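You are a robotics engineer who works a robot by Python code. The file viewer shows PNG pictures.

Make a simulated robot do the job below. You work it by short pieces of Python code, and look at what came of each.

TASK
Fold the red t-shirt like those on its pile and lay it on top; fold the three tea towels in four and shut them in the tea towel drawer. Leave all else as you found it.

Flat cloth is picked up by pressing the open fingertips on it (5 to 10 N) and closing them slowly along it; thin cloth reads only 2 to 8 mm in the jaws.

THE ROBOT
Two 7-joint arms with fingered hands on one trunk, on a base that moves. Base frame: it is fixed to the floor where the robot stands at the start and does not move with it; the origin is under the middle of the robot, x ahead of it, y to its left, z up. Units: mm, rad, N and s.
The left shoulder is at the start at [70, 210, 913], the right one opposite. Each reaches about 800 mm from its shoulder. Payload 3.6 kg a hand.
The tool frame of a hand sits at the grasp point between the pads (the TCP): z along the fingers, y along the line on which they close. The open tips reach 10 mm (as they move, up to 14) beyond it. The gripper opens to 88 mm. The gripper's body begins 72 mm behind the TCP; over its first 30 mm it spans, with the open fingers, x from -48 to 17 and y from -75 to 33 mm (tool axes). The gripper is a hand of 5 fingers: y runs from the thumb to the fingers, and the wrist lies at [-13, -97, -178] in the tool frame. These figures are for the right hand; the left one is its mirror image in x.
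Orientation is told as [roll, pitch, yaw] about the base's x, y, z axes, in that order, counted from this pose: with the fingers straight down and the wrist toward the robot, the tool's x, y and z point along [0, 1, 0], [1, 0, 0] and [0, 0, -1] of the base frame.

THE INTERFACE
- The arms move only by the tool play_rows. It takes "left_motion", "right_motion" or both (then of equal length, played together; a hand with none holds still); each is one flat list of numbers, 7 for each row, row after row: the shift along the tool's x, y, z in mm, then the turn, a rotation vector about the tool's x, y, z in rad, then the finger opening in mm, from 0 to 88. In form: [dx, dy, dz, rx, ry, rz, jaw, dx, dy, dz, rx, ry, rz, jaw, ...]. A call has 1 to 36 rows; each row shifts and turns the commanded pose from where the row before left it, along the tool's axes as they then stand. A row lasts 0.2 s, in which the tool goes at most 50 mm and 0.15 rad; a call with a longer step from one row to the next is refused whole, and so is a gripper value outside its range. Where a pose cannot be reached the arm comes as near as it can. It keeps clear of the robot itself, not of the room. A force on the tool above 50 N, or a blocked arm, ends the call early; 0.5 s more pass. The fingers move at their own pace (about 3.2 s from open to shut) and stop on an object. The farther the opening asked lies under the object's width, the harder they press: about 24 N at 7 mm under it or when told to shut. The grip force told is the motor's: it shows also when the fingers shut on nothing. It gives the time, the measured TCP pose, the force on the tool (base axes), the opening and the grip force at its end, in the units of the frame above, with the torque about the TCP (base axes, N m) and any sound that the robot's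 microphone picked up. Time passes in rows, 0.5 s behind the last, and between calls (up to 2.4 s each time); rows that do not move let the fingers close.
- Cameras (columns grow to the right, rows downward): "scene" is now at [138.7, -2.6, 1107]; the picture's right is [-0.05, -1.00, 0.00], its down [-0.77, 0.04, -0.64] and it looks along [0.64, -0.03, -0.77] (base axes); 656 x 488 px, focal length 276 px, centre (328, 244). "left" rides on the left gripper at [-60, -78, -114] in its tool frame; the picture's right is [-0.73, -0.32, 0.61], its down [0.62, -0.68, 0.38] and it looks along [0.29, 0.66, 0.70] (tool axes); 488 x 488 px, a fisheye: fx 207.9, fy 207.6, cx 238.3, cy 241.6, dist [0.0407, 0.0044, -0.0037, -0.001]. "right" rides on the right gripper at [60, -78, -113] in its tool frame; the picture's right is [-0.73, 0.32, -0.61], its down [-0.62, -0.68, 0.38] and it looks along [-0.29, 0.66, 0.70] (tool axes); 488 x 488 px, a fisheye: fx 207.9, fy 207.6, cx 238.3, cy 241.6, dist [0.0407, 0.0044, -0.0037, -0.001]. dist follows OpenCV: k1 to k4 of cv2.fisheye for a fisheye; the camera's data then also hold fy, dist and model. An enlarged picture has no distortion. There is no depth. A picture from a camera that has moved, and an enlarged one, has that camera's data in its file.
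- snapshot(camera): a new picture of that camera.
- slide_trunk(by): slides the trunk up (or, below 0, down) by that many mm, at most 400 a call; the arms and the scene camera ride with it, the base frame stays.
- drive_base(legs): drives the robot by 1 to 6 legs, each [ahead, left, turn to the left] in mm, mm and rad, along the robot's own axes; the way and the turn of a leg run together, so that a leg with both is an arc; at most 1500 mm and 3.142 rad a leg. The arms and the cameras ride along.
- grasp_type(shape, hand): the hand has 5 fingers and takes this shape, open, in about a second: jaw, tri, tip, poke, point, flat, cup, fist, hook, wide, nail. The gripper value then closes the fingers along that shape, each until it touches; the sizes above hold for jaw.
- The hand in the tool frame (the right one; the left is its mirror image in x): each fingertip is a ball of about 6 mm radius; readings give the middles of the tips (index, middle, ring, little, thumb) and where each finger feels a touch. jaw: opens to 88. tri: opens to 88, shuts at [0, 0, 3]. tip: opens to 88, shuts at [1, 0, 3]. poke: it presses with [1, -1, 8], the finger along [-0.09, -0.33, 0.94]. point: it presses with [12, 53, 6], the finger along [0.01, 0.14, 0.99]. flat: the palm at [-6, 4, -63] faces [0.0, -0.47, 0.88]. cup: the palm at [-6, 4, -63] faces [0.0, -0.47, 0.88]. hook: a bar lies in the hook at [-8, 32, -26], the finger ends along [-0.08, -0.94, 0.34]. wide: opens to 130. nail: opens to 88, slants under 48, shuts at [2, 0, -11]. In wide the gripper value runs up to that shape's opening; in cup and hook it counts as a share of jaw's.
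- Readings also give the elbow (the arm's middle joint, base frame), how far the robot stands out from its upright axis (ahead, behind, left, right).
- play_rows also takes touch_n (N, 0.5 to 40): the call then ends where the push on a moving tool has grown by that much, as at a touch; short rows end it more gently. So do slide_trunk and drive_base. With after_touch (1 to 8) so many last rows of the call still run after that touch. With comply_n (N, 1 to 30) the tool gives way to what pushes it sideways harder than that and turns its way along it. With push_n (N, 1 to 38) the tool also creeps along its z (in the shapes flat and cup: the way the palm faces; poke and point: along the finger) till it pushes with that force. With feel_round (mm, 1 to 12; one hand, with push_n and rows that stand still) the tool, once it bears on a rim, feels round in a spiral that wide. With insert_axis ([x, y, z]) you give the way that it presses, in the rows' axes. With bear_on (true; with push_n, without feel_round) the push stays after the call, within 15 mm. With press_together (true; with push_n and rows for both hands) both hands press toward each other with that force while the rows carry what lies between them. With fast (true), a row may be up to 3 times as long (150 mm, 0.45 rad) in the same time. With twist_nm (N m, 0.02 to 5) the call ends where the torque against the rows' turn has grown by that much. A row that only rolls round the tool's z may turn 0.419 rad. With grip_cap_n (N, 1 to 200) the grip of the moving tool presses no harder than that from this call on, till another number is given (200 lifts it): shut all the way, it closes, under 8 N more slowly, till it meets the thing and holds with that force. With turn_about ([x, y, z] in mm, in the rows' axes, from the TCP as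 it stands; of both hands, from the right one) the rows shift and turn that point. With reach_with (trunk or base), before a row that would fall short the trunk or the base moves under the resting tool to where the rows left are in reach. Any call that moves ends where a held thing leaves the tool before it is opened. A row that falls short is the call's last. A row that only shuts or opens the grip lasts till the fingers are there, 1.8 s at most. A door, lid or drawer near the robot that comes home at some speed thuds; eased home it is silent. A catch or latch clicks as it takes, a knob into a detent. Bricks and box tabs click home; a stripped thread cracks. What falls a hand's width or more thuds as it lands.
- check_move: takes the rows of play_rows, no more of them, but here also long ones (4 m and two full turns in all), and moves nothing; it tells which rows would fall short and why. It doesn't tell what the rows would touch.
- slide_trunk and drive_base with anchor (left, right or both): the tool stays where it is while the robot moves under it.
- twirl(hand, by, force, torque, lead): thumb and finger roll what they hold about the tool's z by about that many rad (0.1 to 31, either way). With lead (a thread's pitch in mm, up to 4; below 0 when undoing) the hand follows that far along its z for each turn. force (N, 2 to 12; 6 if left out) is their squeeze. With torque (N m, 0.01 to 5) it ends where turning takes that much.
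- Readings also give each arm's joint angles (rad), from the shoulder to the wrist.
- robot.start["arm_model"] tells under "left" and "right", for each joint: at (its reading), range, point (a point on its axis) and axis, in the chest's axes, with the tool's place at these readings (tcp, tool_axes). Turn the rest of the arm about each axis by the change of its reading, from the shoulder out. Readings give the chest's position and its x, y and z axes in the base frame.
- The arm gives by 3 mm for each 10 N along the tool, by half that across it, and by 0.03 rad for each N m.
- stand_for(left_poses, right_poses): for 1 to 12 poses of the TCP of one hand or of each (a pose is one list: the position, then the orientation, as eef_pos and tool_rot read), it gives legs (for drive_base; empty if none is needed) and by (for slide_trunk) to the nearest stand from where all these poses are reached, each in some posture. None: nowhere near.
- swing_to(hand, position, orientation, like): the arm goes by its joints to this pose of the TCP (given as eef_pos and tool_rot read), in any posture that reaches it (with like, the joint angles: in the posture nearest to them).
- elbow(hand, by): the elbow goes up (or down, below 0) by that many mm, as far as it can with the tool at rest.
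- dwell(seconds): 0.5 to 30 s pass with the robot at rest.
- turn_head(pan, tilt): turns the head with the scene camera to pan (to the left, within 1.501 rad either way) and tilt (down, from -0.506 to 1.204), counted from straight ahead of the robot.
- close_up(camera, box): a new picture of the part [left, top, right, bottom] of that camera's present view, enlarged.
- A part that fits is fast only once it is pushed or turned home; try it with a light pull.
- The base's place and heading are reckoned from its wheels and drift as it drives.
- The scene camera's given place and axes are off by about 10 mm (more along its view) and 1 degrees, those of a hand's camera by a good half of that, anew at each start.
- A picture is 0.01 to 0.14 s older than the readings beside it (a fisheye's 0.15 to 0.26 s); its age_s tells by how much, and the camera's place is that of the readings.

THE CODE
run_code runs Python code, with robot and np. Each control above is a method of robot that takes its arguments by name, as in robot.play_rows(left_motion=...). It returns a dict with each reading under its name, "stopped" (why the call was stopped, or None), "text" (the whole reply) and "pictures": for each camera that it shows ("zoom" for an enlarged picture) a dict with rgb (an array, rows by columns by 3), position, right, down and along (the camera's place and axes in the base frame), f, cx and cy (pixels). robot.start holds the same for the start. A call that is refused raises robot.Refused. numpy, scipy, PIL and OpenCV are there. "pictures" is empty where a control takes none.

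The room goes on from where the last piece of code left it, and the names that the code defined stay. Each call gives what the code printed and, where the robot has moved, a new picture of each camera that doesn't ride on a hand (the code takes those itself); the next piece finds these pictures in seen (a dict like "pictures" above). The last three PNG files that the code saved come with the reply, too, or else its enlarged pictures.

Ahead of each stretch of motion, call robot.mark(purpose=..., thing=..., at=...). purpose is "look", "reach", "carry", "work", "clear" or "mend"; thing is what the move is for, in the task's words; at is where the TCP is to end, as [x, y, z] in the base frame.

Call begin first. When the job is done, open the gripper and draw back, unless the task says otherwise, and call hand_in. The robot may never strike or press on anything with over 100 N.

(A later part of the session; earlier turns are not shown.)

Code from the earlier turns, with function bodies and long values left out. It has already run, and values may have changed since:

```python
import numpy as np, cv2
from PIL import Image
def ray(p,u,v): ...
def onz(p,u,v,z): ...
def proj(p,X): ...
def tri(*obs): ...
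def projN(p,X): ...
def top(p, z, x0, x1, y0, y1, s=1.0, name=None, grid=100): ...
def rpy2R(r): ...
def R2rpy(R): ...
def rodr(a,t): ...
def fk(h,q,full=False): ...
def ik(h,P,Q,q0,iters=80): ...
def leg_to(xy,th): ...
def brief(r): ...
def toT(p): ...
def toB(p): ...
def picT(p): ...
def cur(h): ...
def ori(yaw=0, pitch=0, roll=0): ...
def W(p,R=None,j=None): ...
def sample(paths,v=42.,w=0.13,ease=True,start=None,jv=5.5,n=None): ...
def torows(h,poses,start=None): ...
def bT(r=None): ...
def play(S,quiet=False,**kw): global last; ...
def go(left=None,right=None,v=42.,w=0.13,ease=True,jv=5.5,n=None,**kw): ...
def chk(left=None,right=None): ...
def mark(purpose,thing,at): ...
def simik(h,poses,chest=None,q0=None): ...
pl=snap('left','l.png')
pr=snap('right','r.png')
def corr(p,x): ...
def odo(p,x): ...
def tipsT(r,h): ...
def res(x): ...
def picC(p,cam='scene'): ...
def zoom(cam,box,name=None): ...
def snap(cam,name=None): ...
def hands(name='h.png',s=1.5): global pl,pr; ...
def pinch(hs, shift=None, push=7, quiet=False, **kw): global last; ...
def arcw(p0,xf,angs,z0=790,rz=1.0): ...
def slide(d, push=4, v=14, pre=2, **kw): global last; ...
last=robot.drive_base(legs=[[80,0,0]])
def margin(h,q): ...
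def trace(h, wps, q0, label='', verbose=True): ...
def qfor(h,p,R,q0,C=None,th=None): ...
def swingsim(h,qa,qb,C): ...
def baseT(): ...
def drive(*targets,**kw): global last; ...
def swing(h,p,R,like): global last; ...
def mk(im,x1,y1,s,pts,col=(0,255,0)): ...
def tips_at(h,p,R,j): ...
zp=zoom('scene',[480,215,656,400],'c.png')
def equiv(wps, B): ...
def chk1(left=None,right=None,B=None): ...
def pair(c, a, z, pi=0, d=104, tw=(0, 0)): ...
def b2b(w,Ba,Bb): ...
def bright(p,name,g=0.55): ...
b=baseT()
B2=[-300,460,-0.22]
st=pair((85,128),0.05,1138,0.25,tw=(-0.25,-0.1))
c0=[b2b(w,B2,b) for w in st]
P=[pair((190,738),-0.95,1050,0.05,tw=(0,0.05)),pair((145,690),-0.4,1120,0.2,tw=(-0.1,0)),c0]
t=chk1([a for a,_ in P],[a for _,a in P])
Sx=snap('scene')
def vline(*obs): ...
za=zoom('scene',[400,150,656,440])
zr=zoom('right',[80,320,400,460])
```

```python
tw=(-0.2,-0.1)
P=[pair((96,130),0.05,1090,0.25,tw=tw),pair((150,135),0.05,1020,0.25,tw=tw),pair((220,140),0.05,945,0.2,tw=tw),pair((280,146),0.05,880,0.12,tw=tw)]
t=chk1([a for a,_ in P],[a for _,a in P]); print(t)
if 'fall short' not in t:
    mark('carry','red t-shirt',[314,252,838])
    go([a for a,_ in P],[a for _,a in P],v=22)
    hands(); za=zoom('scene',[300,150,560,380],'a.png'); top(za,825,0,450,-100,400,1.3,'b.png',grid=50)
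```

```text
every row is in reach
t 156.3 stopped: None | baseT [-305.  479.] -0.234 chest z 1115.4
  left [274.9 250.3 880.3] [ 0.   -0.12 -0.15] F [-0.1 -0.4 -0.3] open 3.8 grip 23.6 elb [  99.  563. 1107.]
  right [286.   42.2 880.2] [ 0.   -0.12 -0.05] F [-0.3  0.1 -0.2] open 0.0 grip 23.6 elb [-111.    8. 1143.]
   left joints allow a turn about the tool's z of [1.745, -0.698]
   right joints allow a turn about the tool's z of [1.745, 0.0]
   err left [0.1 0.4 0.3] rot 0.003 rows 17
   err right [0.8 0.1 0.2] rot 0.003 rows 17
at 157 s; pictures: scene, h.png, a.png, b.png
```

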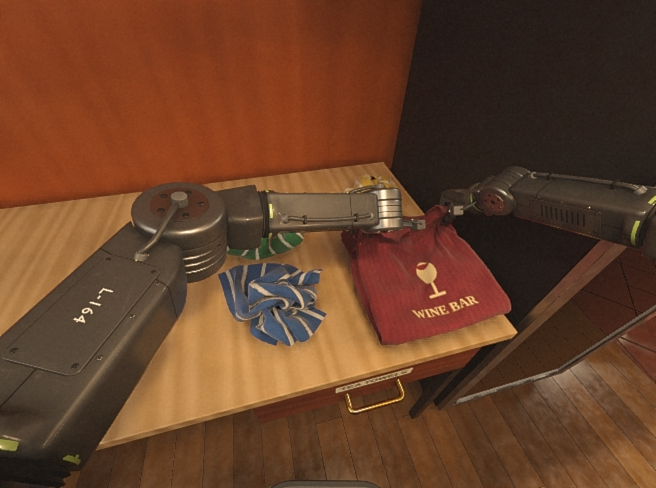

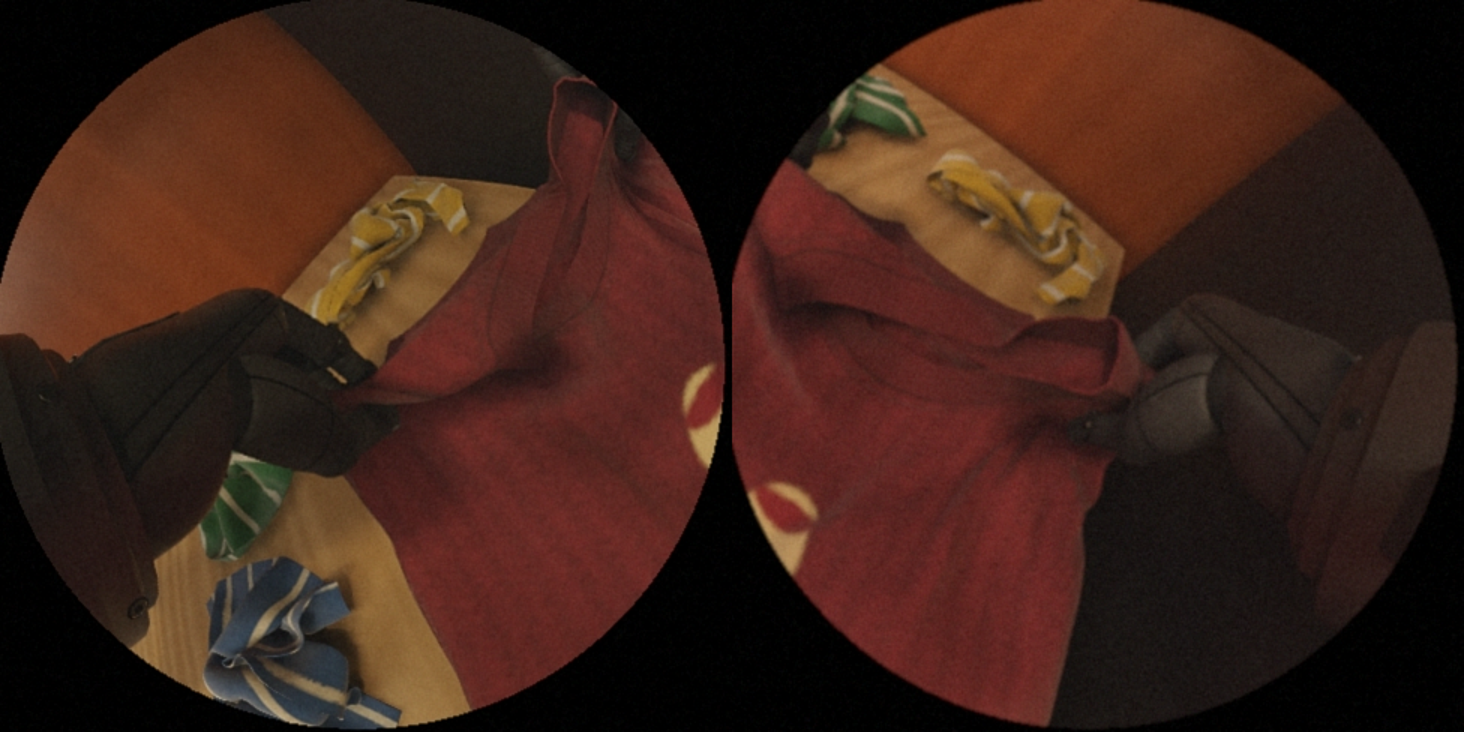

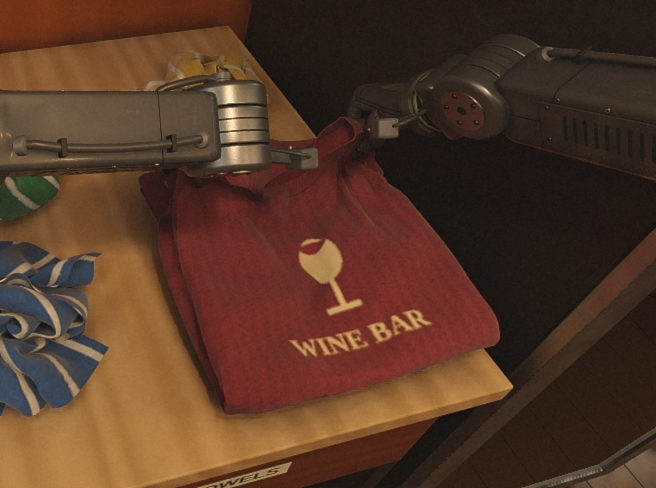

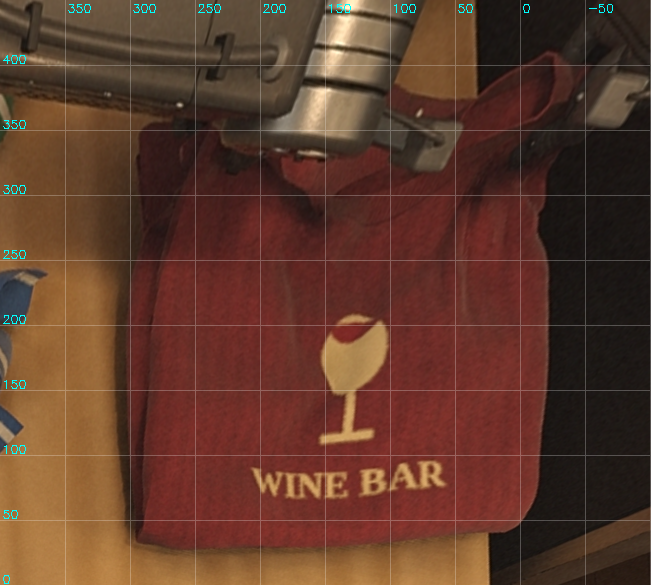

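```python
P=[pair((312,149),0.05,850,0.15,tw=tw),pair((334,151),0.05,838,0.2,tw=tw)]
rel=[pair((349,152),0.05,845,0.35,tw=(-0.1,-0.05)),pair((415,155),0.05,847,0.5,tw=(-0.1,-0.05)),pair((405,160),0.05,900,0.5,tw=(-0.1,-0.05))]
print(chk1([a for a,_ in P+rel],[a for _,a in P+rel]))
t=chk1([a for a,_ in P],[a for _,a in P])
if 'fall short' not in t:
    go([a for a,_ in P],[a for _,a in P],v=14)
    hands(); za=zoom('scene',[300,150,560,380],'a.png'); top(za,825,0,450,-100,400,1.3,'b.png',grid=50)
```

```text
every row is in reach
t 158.8 stopped: None | baseT [-305.  480.] -0.234 chest z 1112.9
  left [328.1 255.  839.2] [-0.   -0.2  -0.15] F [-2.  -0.7  1.1] open 3.8 grip 24.3 elb [  89.  553. 1051.]
  right [337.4  46.6 841.2] [-0.   -0.2  -0.05] F [-4.3  0.4  6.6] open 0.0 grip 24.3 elb [ -68.   44. 1103.]
   left joints allow a turn about the tool's z of [0.873, -0.524]
   right joints allow a turn about the tool's z of [0.0, 0.0]
   err left [-0.7  0.1  1.2] rot 0.005 rows 6
   err right [-1.8 -0.5  3.2] rot 0.006 rows 6
at 160 s; pictures: scene, h.png, a.png, b.png
```

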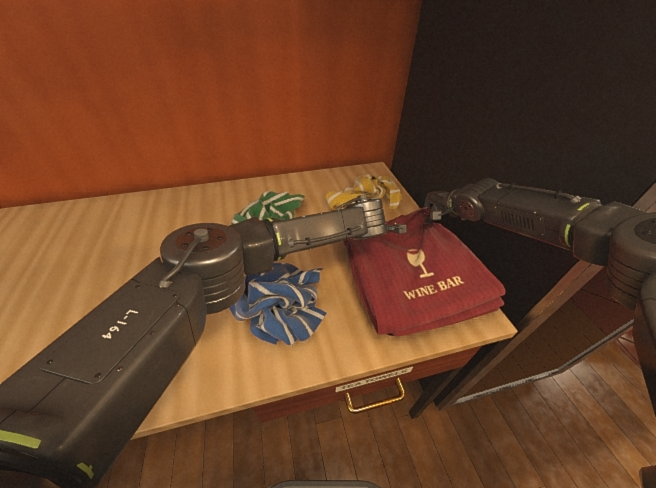

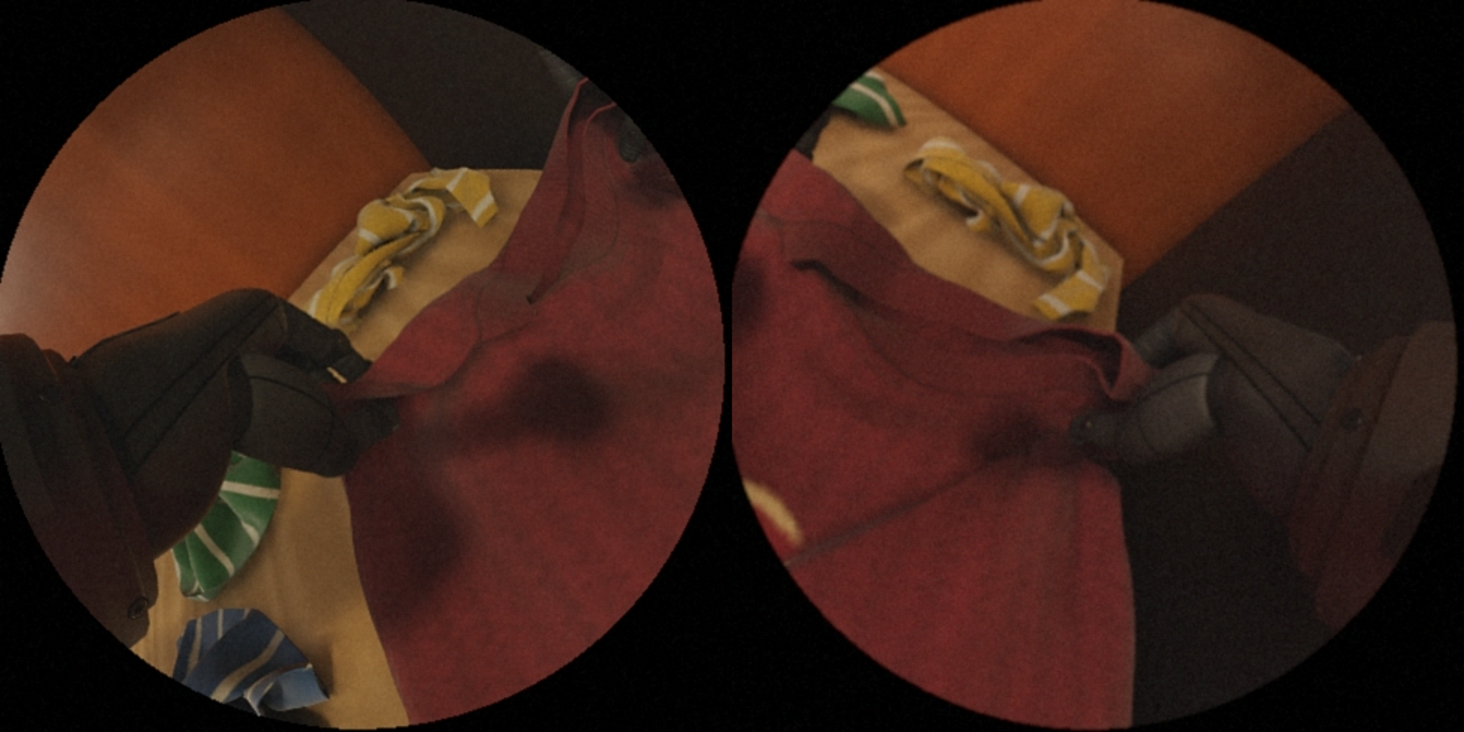

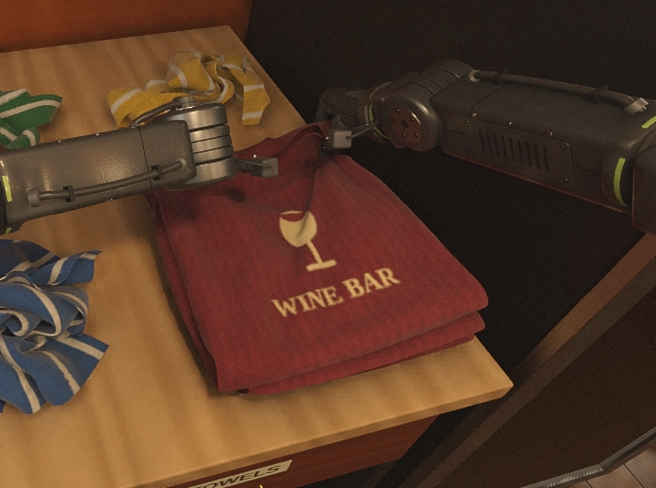

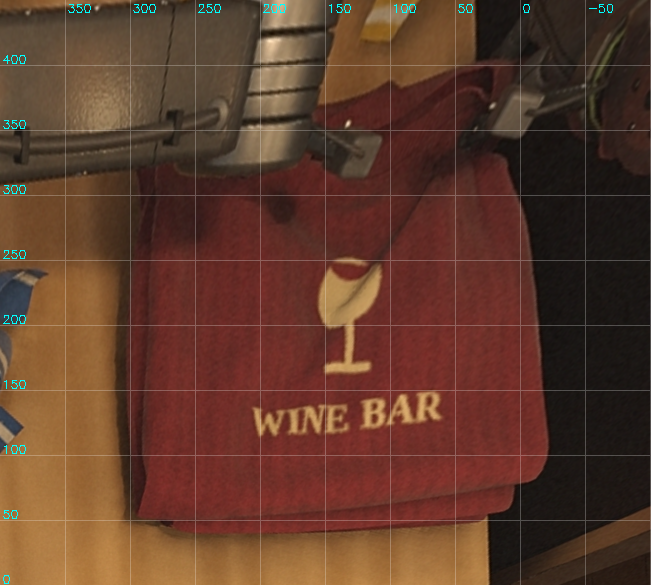

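```python
tw2=(-0.1,-0.05)
rel=[pair((346,152),0.05,850,0.35,tw=tw2),pair((412,155),0.05,856,0.5,tw=tw2),pair((385,170),0.05,915,0.45,tw=tw2),pair((250,260),0.0,960,0.3,d=130,tw=tw2)]
js=[22,26,40,44]
LW=[W(a[0],a[1],j) for (a,_),j in zip(rel,js)]; RW=[W(a[0],a[1],j) for (_,a),j in zip(rel,js)]
t=chk1(LW,RW); print(t)
if 'fall short' not in t:
    mark('clear','red t-shirt',LW[-1][0])
    go(LW,RW,v=[4,10,25,35])
    hands(); za=zoom('scene',[300,150,560,380],'a.png'); top(za,840,0,450,-100,400,1.3,'b.png',grid=50)
```

```text
every row is in reach
t 167.0 stopped: None | baseT [-305.  479.] -0.234 chest z 1112.8
  left [251.3 390.3 958.4] [-0.  -0.3 -0.1] F [ 0.5 -0.9 -0.9] open 43.0 grip 0.0 elb [ 109.  701. 1181.]
  right [251.5 130.1 956.9] [-0.   -0.3  -0.05] F [ 0.1 -0.3  0. ] open 42.3 grip 0.1 elb [-150.  -14. 1151.]
   left joints allow a turn about the tool's z of [1.047, -1.396]
   right joints allow a turn about the tool's z of [2.094, -0.349]
   err left [ 1.3  0.3 -1.6] rot 0.004 rows 20
   err right [ 1.5  0.1 -3.1] rot 0.007 rows 20
at 167 s; pictures: scene, h.png, a.png, b.png
```

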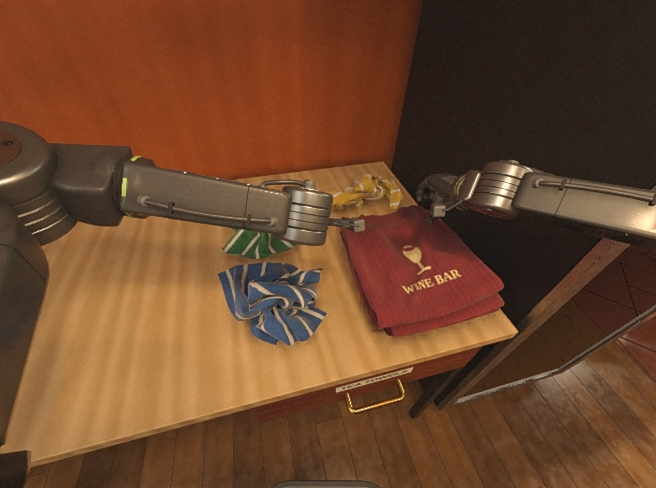

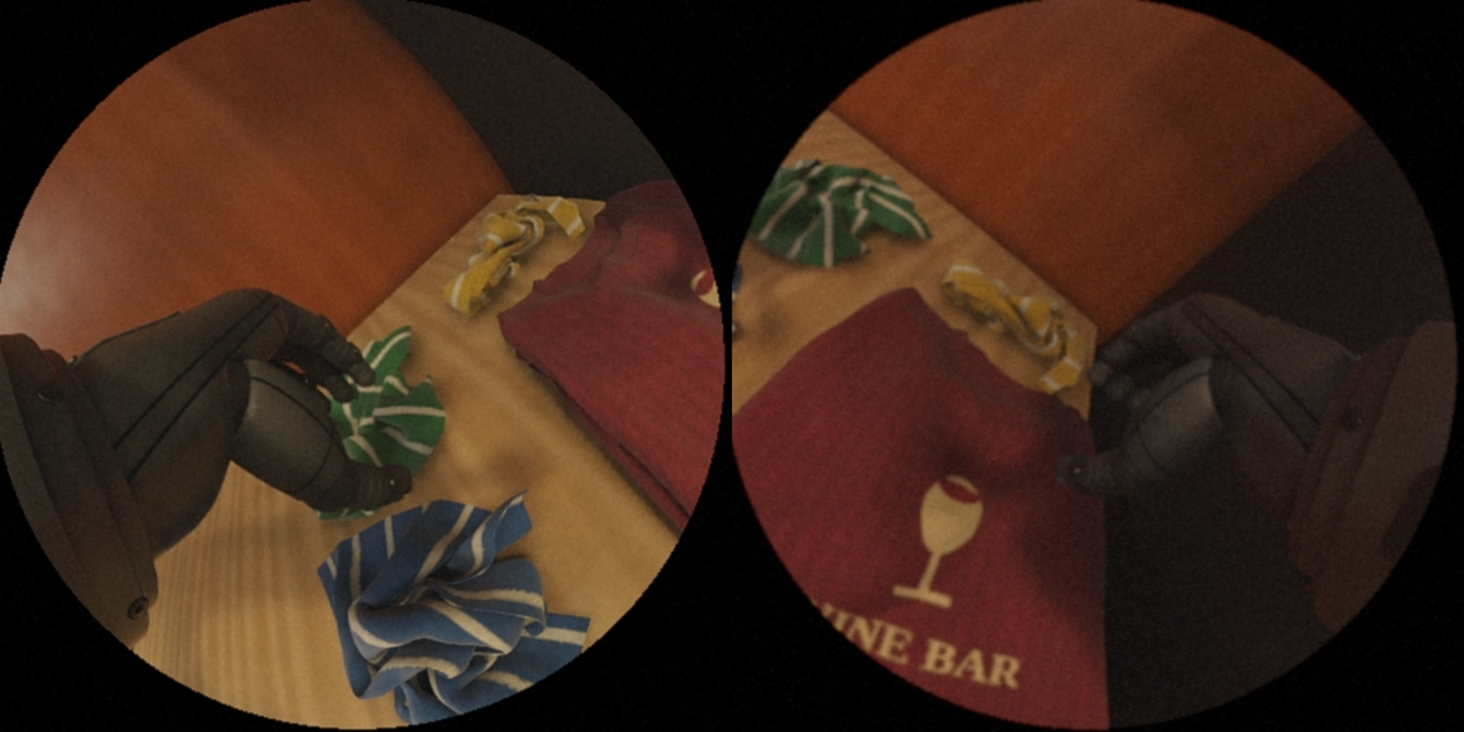

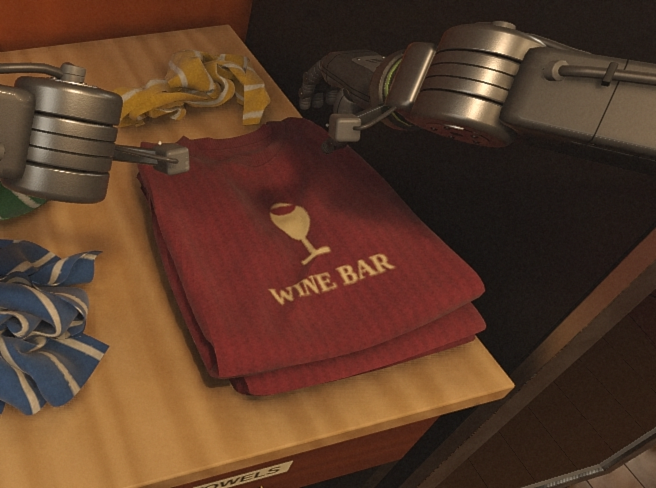

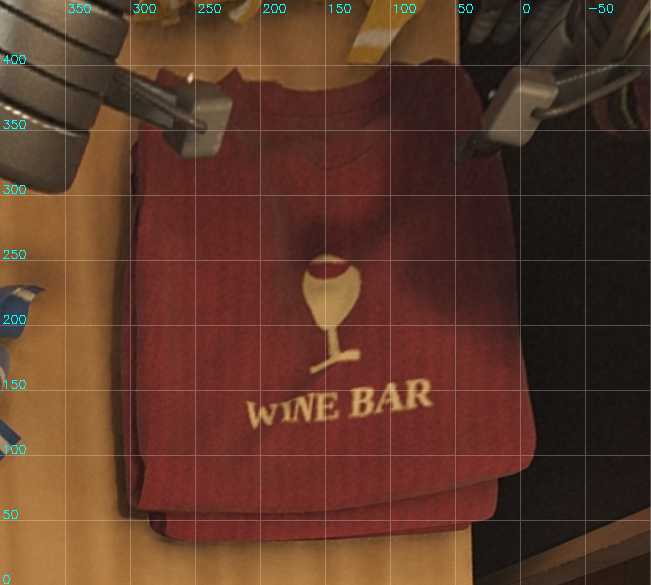

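```python
zb=zoom('scene',[205,250,340,352]); bright(zb,'a.png',0.8)
zy=zoom('left',[280,110,410,230]); bright(zy,'b.png',0.8)
zbl=zoom('left',[195,310,405,488]); bright(zbl,'c.png',0.8)
```

```text
at 167 s; pictures: a.png, b.png, c.png
```

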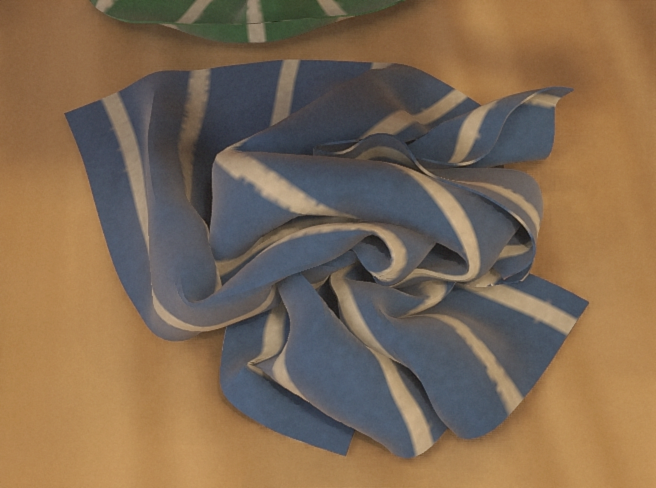

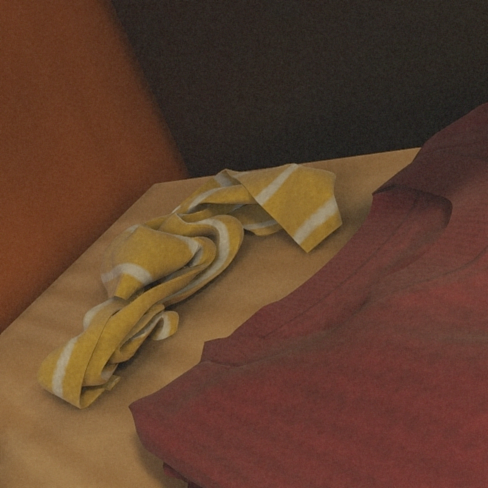

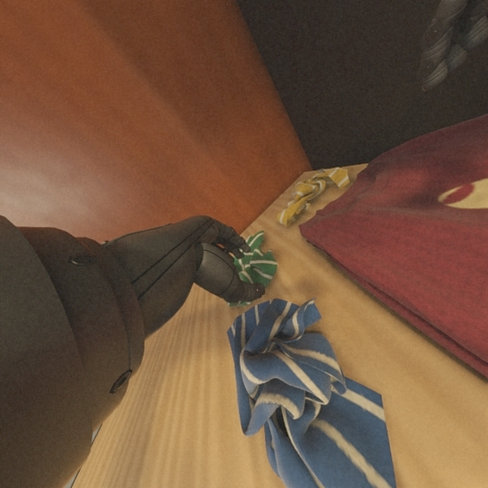

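```python
zs=zoom('scene',[320,160,420,225]); bright(zs,'a.png',0.8)
zr=zoom('right',[125,160,255,280]); bright(zr,'b.png',0.8)
a=top(zs,790,380,700,-20,340,1.6,grid=50); b=top(zy,790,380,700,-20,340,1.6,grid=50)
Image.fromarray(np.hstack([a,b])).save('c.png')
```

```text
at 167 s; pictures: a.png, b.png, c.png
```

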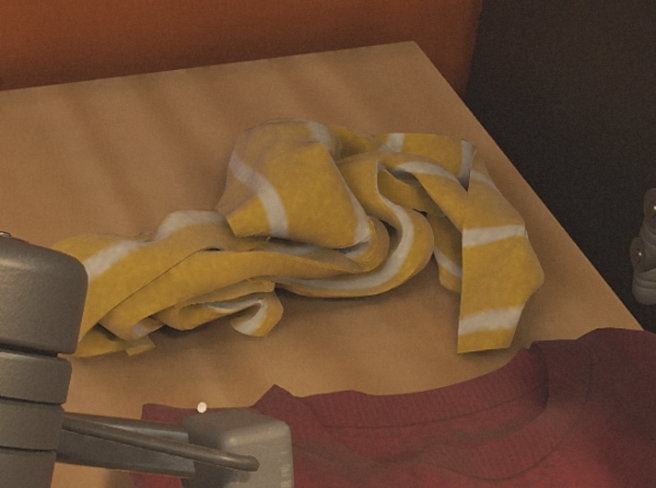

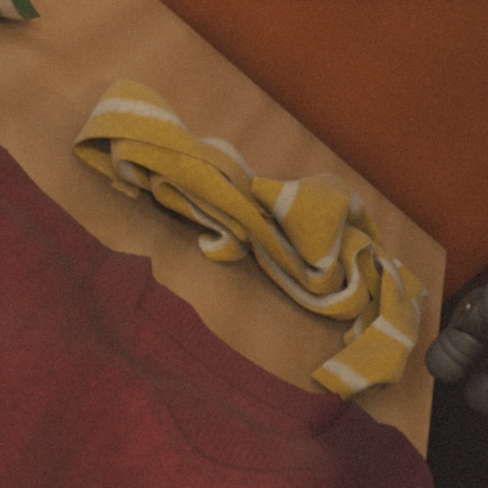

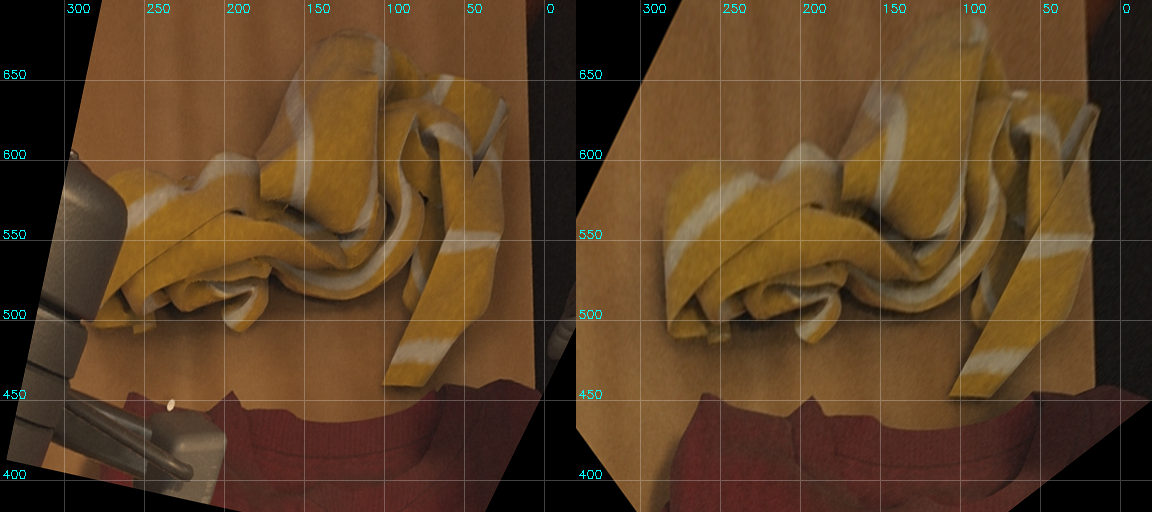

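```python
print('corner',tri((zs,458,352),(zy,307,252),(zr,311,374)),'stripe2',tri((zs,463,238),(zy,262,201),(zr,374,321)))
B3=np.array([-210,430,0.])
RW=equiv([W([475,190,930],ori(-0.2,0.1),36)],B3); LW=equiv([W([230,640,960],ori(-0.3,0.2),44),W([200,760,960],ori(-0.4,0.1),44)],B3)
RW=[W((cur('right')[0]+RW[0][0])/2,ori(-0.25,0.2),40)]+RW
print(RW[-1][0],LW[-1][0]); t=chk1(LW,RW); print(t)
if 'fall short' not in t:
    mark('reach','yellow tea towel',[490,90,830])
    go(LW,RW,v=40)
    e=toT(last['right_elbow']); eb=b2b((e,np.eye(3),0),baseT(),B3)[0]; print('elbow after drive',eb)
    if eb[1]>40:
        drive(B3)
        hands(); zs=zoom('scene',[380,150,560,290],'a.png')
```

```text
corner (array([470. ,  95.1, 779.2]), [1.9, 2.6, 0.7]) stripe2 (array([517.5,  77.9, 809.4]), [3.6, 3.7, 0.4])
[305.45353763  87.1674053  930.        ] [170.11429798 705.39737077 960.        ]
every row is in reach
t 170.5 stopped: None | baseT [-305.  479.] -0.234 chest z 1113.0
  left [170.4 705.2 961.4] [ 0.   -0.09 -0.63] F [-0.4 -0.5 -0.4] open 43.0 grip 0.0 elb [-136.  971. 1086.]
  right [304.9  86.9 929.4] [ 0.   -0.1  -0.44] F [-0.1  0.1 -0.2] open 36.8 grip 0.1 elb [ -80.   34. 1149.]
   left joints allow a turn about the tool's z of [1.571, -0.698]
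   right joints allow a turn about the tool's z of [1.222, -1.396]
   err left [ 0.3 -0.2  1.4] rot 0.006 rows 10
   err right [-0.6 -0.3 -0.6] rot 0.005 rows 10
elbow after drive [ 112.25437401   49.16474896 1149.        ]
t 172.2 stopped: None | baseT [-209.  431.] 0.002 chest z 1113.0
  left [202.2 761.1 960.4] [-0.   -0.09 -0.4 ] F [-0.1  0.1 -0.5] open 43.0 grip 0.1 elb [-158.  948. 1086.]
  right [477.3 191.9 928.4] [ 0.   -0.09 -0.2 ] F [ 0.3  0.6 -0.1] open 36.8 grip 0.0 elb [ 114.   51. 1149.]
at 172 s; pictures: scene, h.png, a.png
```

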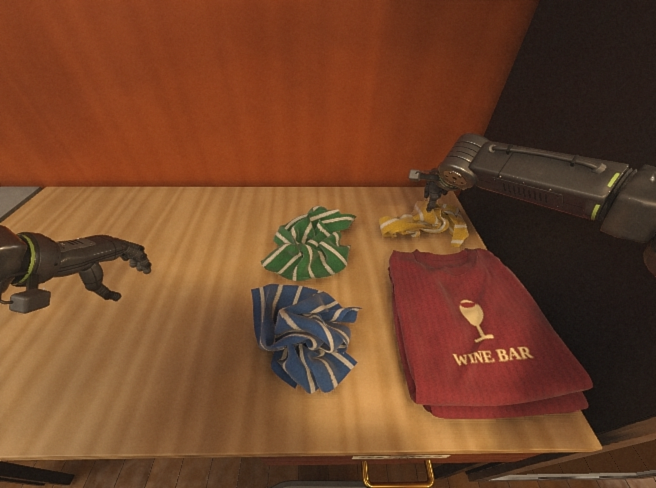

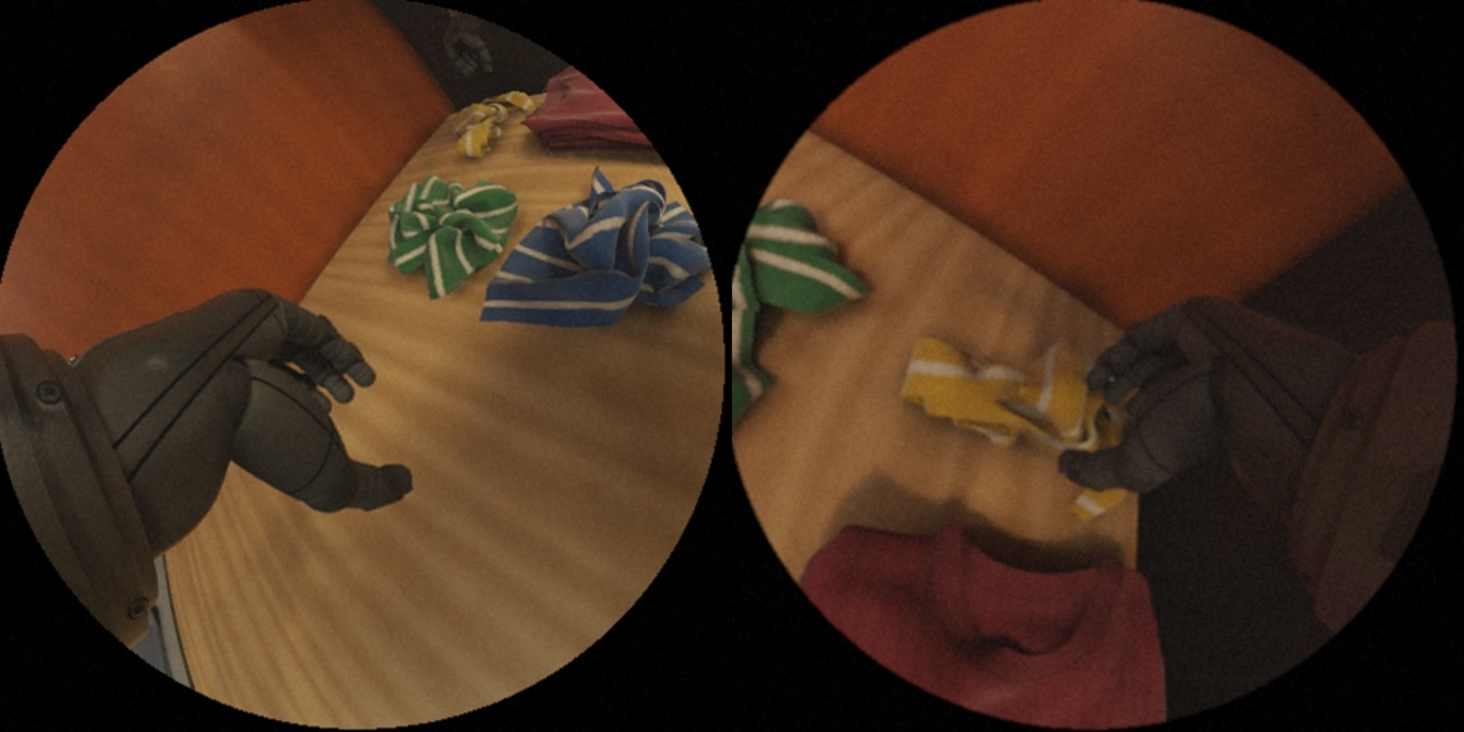

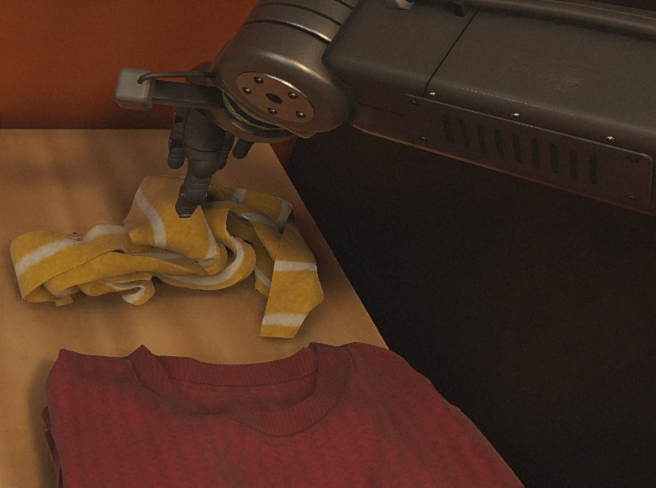

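```python
c=onz(zs,261,336,781); print(c,onz(zs,289,338,783))
p0=np.array([c[0]+20,c[1]-20])
RW=[W([p0[0]+3,p0[1]+15,880],ori(-0.33,0.03),32),W([*p0,825],ori(-0.35,0.03),32)]
t=chk1(None,RW+[W([*p0,790]),W([p0[0]+14,p0[1]-5,790])]); print(t)
if 'fall short' not in t:
    go(right=RW,v=30)
    pr=snap('right'); zr=zoom('right',[160,190,320,350]); 
    a=top(zr,785,430,560,20,150,4,grid=20); Image.fromarray(mk(a,560,150,4,tips_at('right',[*p0,790],ori(-0.35,0.03),32))).save('a.png'); bright(zr,'b.png',0.7)
```

```text
[470.24833028  94.23427926 781.        ] [466.42905212  73.76316097 783.        ]
every row is in reach
t 174.1 stopped: None | baseT [-209.  431.] 0.002 chest z 1113.0
  left [200.7 760.9 961.3] [ 0.   -0.09 -0.4 ] F [-0.1  0.1  0.3] open 43.0 grip 0.0 elb [-159.  948. 1086.]
  right [489.4  73.8 826.4] [ 0.   -0.03 -0.35] F [0.4 0.6 0. ] open 31.8 grip 0.0 elb [ 112.   46. 1093.]
   right joints allow a turn about the tool's z of [0.873, -0.873]
   err right [-0.8 -0.4  1.4] rot 0.002 rows 7
at 174 s; pictures: scene, a.png, b.png
```

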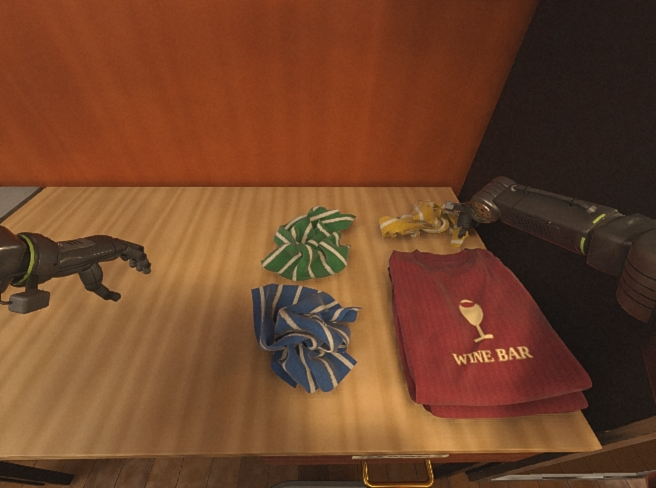

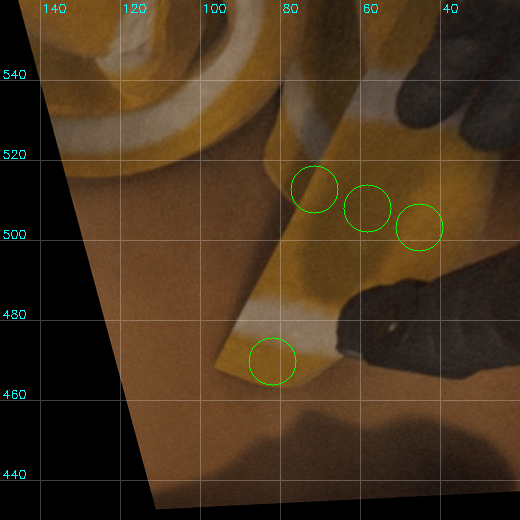

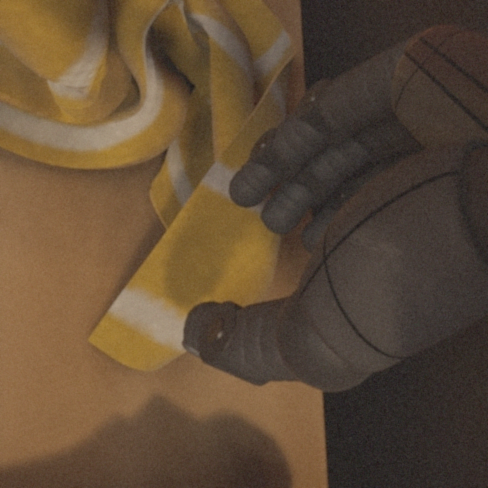

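```python
go(right=[W([486,76,800]),W([486,76,783])],v=[7,4],ease=False,touch_n=3)
pinch(['right'],{'right':0.6},push=7)
print(last['right_fingertips'])
mark('carry','yellow tea towel',[470,110,900])
go(right=[W([488,80,850],ori(-0.35,0.1)),W([470,115,905],ori(-0.3,0.2))],v=22)
hands(); zs=zoom('scene',[360,130,540,270],'a.png')
```

```text
t 176.5 stopped: stopped in row 9 (right hand): the force on the tool changed by as much as was asked; the commanded pose now lies on the row's line, as far along as the tool got | baseT [-209.  431.] 0.002 chest z 1112.9
  left [200.8 760.9 961.1] [ 0.   -0.09 -0.4 ] F [-0.1 -0.1  0.1] open 43.0 grip 0.1 elb [-158.  948. 1086.]
  right [486.2  76.7 791.9] [-0.   -0.03 -0.35] F [0.  0.3 1. ] open 31.8 grip 0.1 elb [ 115.   53. 1074.]
   right joints allow a turn about the tool's z of [0.873, -0.349]
   stopped in row 9 (right hand) the force on the tool changed by as much as was asked; the commanded pose now lies on the row's line, as far along as the tool got
   err right [0.2 0.7 8.9] rot 0.002 rows 9
t 178.3 stopped: stopped in row 6 (right hand): the held thing left the tool; the commanded pose is now the measured one | baseT [-209.  431.] 0.002 chest z 1112.9
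  left [201.  761.  961.1] [ 0.   -0.09 -0.4 ] F [-0.1 -0.1 -0.1] open 43.0 grip 0.0 elb [-158.  948. 1086.]
  right [489.1  75.  789.7] [-0.   -0.03 -0.35] F [0.6 0.4 1.7] open 10.8 grip 22.5 elb [ 117.   55. 1071.]
   right joints allow a turn about the tool's z of [0.873, -0.349]
   stopped in row 6 (right hand) the held thing left the tool; the commanded pose is now the measured one
[[5.0, 8.0, 2.0], [-9.2, 8.7, 1.3], [-22.8, 9.6, 0.2], [-35.6, 11.7, -10.4], [0.5, 4.7, -2.8]]
t 180.3 stopped: None | baseT [-209.  431.] 0.002 chest z 1112.7
  left [200.8 760.9 961.3] [ 0.   -0.09 -0.4 ] F [ 0.2 -0.4 -0.5] open 43.0 grip 0.0 elb [-158.  948. 1086.]
  right [469.6 114.4 904.7] [ 0.  -0.2 -0.3] F [ 0.2 -0.1 -0.5] open 0.0 grip 3.5 elb [  84.   11. 1127.]
   right joints allow a turn about the tool's z of [1.396, -0.524]
   err right [-0.4 -0.6 -0.3] rot 0.004 rows 7
at 182 s; pictures: scene, h.png, a.png
```

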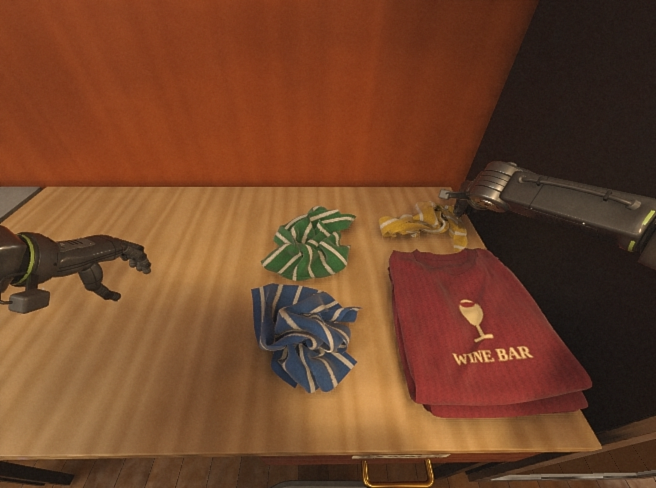

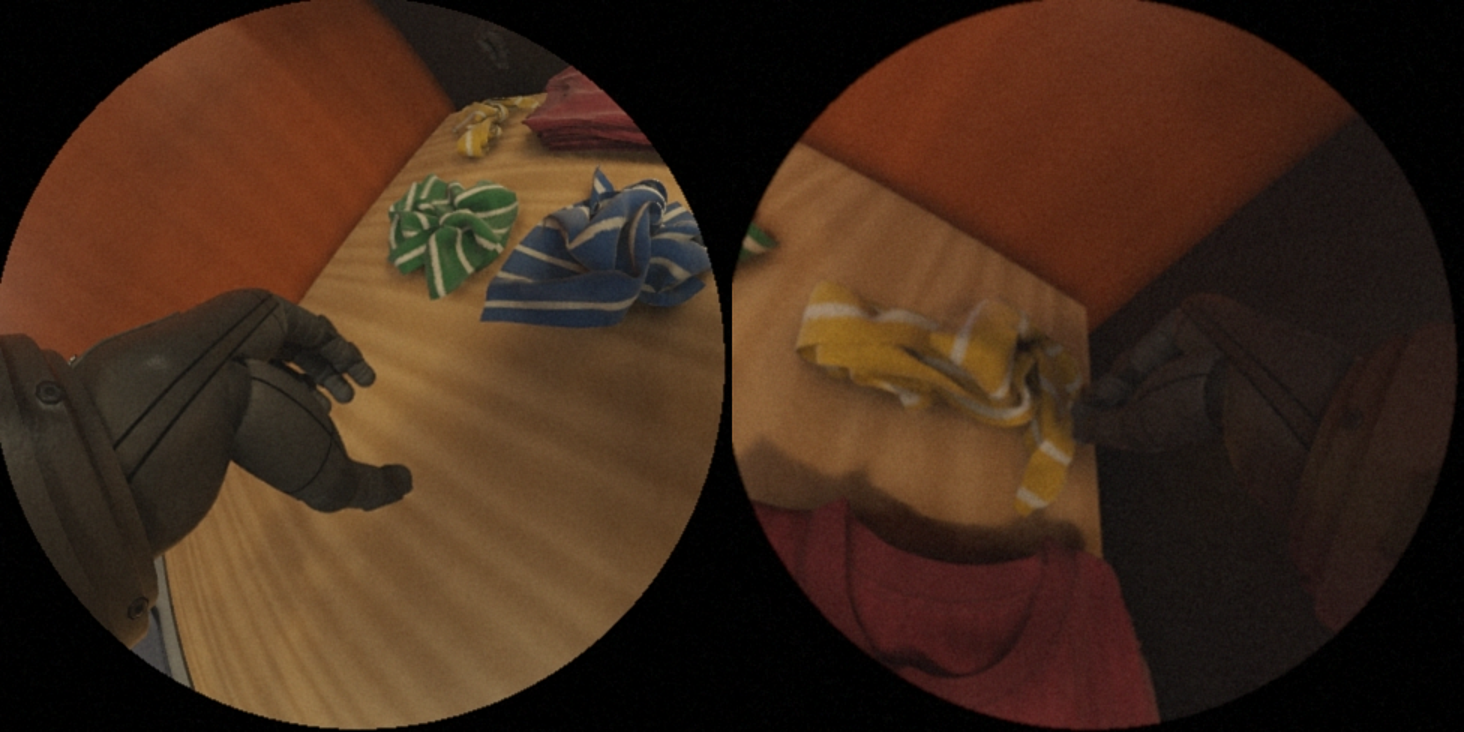

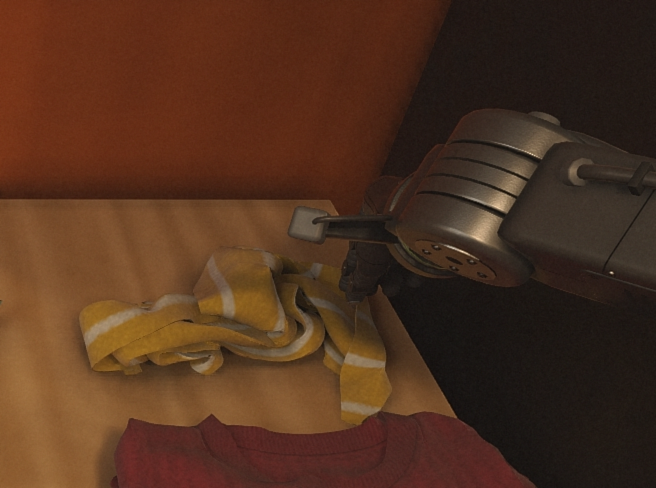

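```python
zr=zoom('right',[150,240,270,360]); zs=zoom('scene',[425,195,495,260])
bright(zr,'b.png',0.7); bright(zs,'c.png',0.7)
a=top(zr,784,430,580,20,150,3.5,grid=20); b=top(zs,784,430,580,20,150,3.5,grid=20)
Image.fromarray(np.hstack([a,b])).save('a.png')
```

```text
at 184 s; pictures: b.png, c.png, a.png
```

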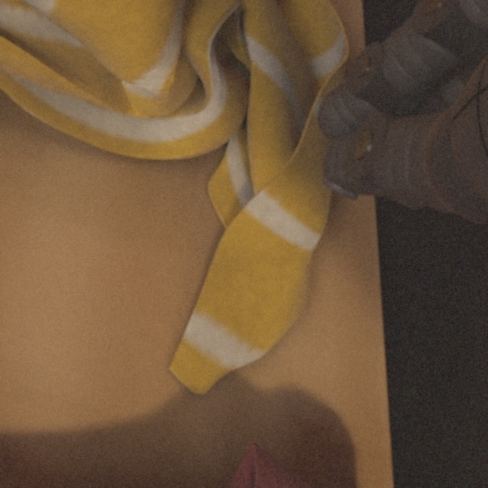

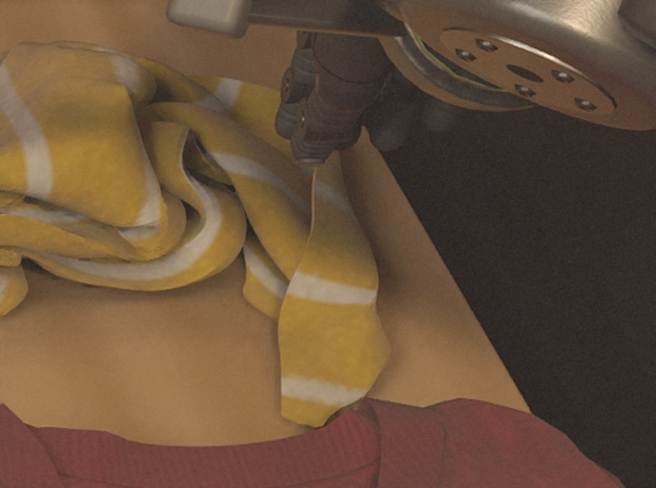

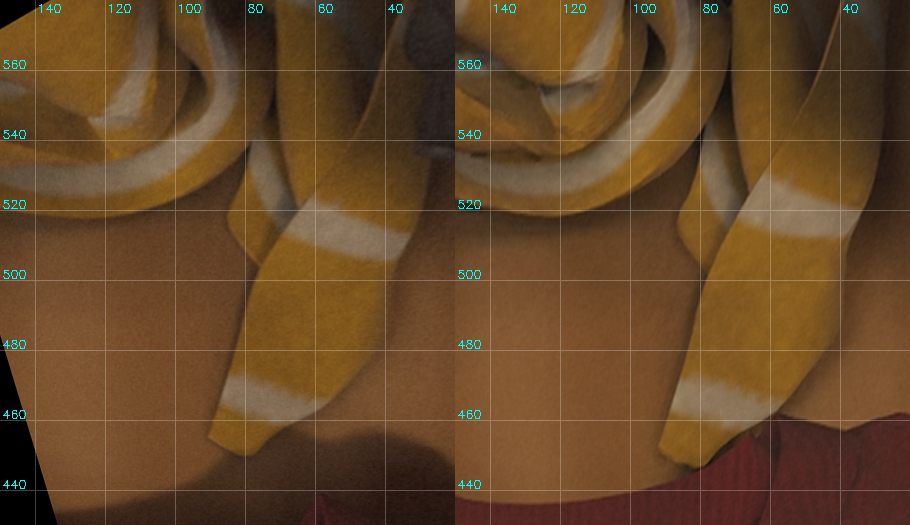

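```python
mark('mend','yellow tea towel',[488,68,791])
RW=[W([485,95,865],ori(-0.33,0.12),28),W([488,69,812],ori(-0.33,0.1),44)]
t=chk1(None,RW+[W([488,69,790]),W([507,62,790])]); print(t)
go(right=RW,v=25,quiet=True)
go(right=[W([488,69,783])],v=4,ease=False,touch_n=3)
pinch(['right'],{'right':0.8},push=9)
print(last['right_fingertips'])
zr=zoom('right',[160,190,320,350]); bright(zr,'b.png',0.6)
```

```text
every row is in reach
t 188.2 stopped: stopped in row 7 (right hand): the force on the tool changed by as much as was asked; the commanded pose now lies on the row's line, as far along as the tool got | baseT [-209.  431.] 0.002 chest z 1113.0
  left [200.8 760.8 961.1] [ 0.   -0.09 -0.4 ] F [ 0.5 -0.   0. ] open 43.0 grip 0.1 elb [-158.  948. 1086.]
  right [488.5  69.4 794.4] [-0.   -0.1  -0.33] F [-0.2  0.1  0.8] open 43.8 grip 0.0 elb [ 109.   44. 1074.]
   right joints allow a turn about the tool's z of [1.047, -0.175]
   stopped in row 7 (right hand) the force on the tool changed by as much as was asked; the commanded pose now lies on the row's line, as far along as the tool got
   err right [ 0.5  0.4 11.4] rot 0.0 rows 8
t 191.2 stopped: None | baseT [-209.  431.] 0.002 chest z 1113.1
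  left [200.  761.6 961.3] [ 0.   -0.09 -0.4 ] F [ 0.  -0.2 -0.2] open 43.0 grip 0.1 elb [-158.  948. 1086.]
  right [504.3  64.  790.8] [-0.   -0.1  -0.33] F [-1.6  0.8  9.1] open 7.3 grip 23.9 elb [ 119.   62. 1064.]
   left_mean force [-0.07, -0.09, -0.05]
   right_mean force [-1.37, 1.25, 8.3]
   right joints allow a turn about the tool's z of [0.698, -0.175]
[[10.7, 6.9, 3.0], [-9.2, 9.3, 2.1], [-22.8, 5.9, -0.3], [-36.3, 6.6, -10.4], [1.4, -1.2, -1.3]]
at 191 s; pictures: scene, b.png
```

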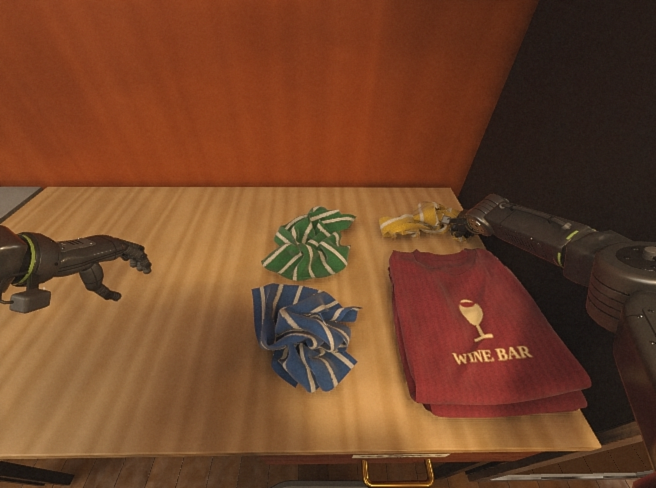

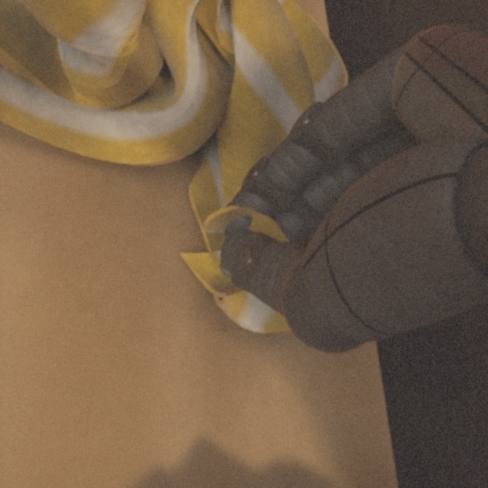

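```python
mark('carry','yellow tea towel',[500,230,1390])
RW=[W([505,85,880],ori(-0.3,0.15)),W([510,160,1040],ori(-0.2,0.35)),W([500,230,1200],ori(-0.1,0.6))]
t=chk1(None,RW); print(t)
for q,e in simik('right',sample({'right':RW})['right'])[::2]: print((fk('right',q,True)[2][3]+toT(last['chest position'])).round(0),round(e,1))
if 'fall short' not in t:
    go(right=RW,v=35)
    if last['right_finger_force']>15:
        last=robot.slide_trunk(by=190); bT()
    hands()
```

```text
every row is in reach
[ 115.   56. 1074.] 0.0
[ 106.   38. 1114.] 0.0
[ 100.   32. 1144.] 0.0
[  99.   38. 1171.] 0.0
[  97.   44. 1197.] 0.0
[  94.   55. 1222.] 0.0
t 195.0 stopped: None | baseT [-209.  431.] 0.002 chest z 1112.3
  left [200.8 761.2 961.2] [ 0.   -0.09 -0.4 ] F [ 0.3 -0.5  0.2] open 43.0 grip 0.1 elb [-158.  948. 1085.]
  right [ 501.6  228.  1196. ] [ 0.  -0.6 -0.1] F [ 0.7 -0.5 -0.1] open 0.0 grip 24.1 elb [  94.   56. 1225.]
   right joints allow a turn about the tool's z of [1.396, -1.571]
   err right [ 1.6 -2.  -4. ] rot 0.005 rows 14
t 198.0 stopped: None | baseT [-209.  431.] 0.002 chest z 1302.2
  left [ 201.3  761.2 1150.8] [ 0.   -0.09 -0.4 ] F [ 0.3 -0.  -0.1] open 43.0 grip 0.1 elb [-159.  948. 1276.]
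  right [ 501.9  228.1 1385.7] [ 0.  -0.6 -0.1] F [ 0.4 -0.4  0.4] open 0.0 grip 24.5 elb [  93.   56. 1417.]
at 198 s; pictures: scene, h.png
```

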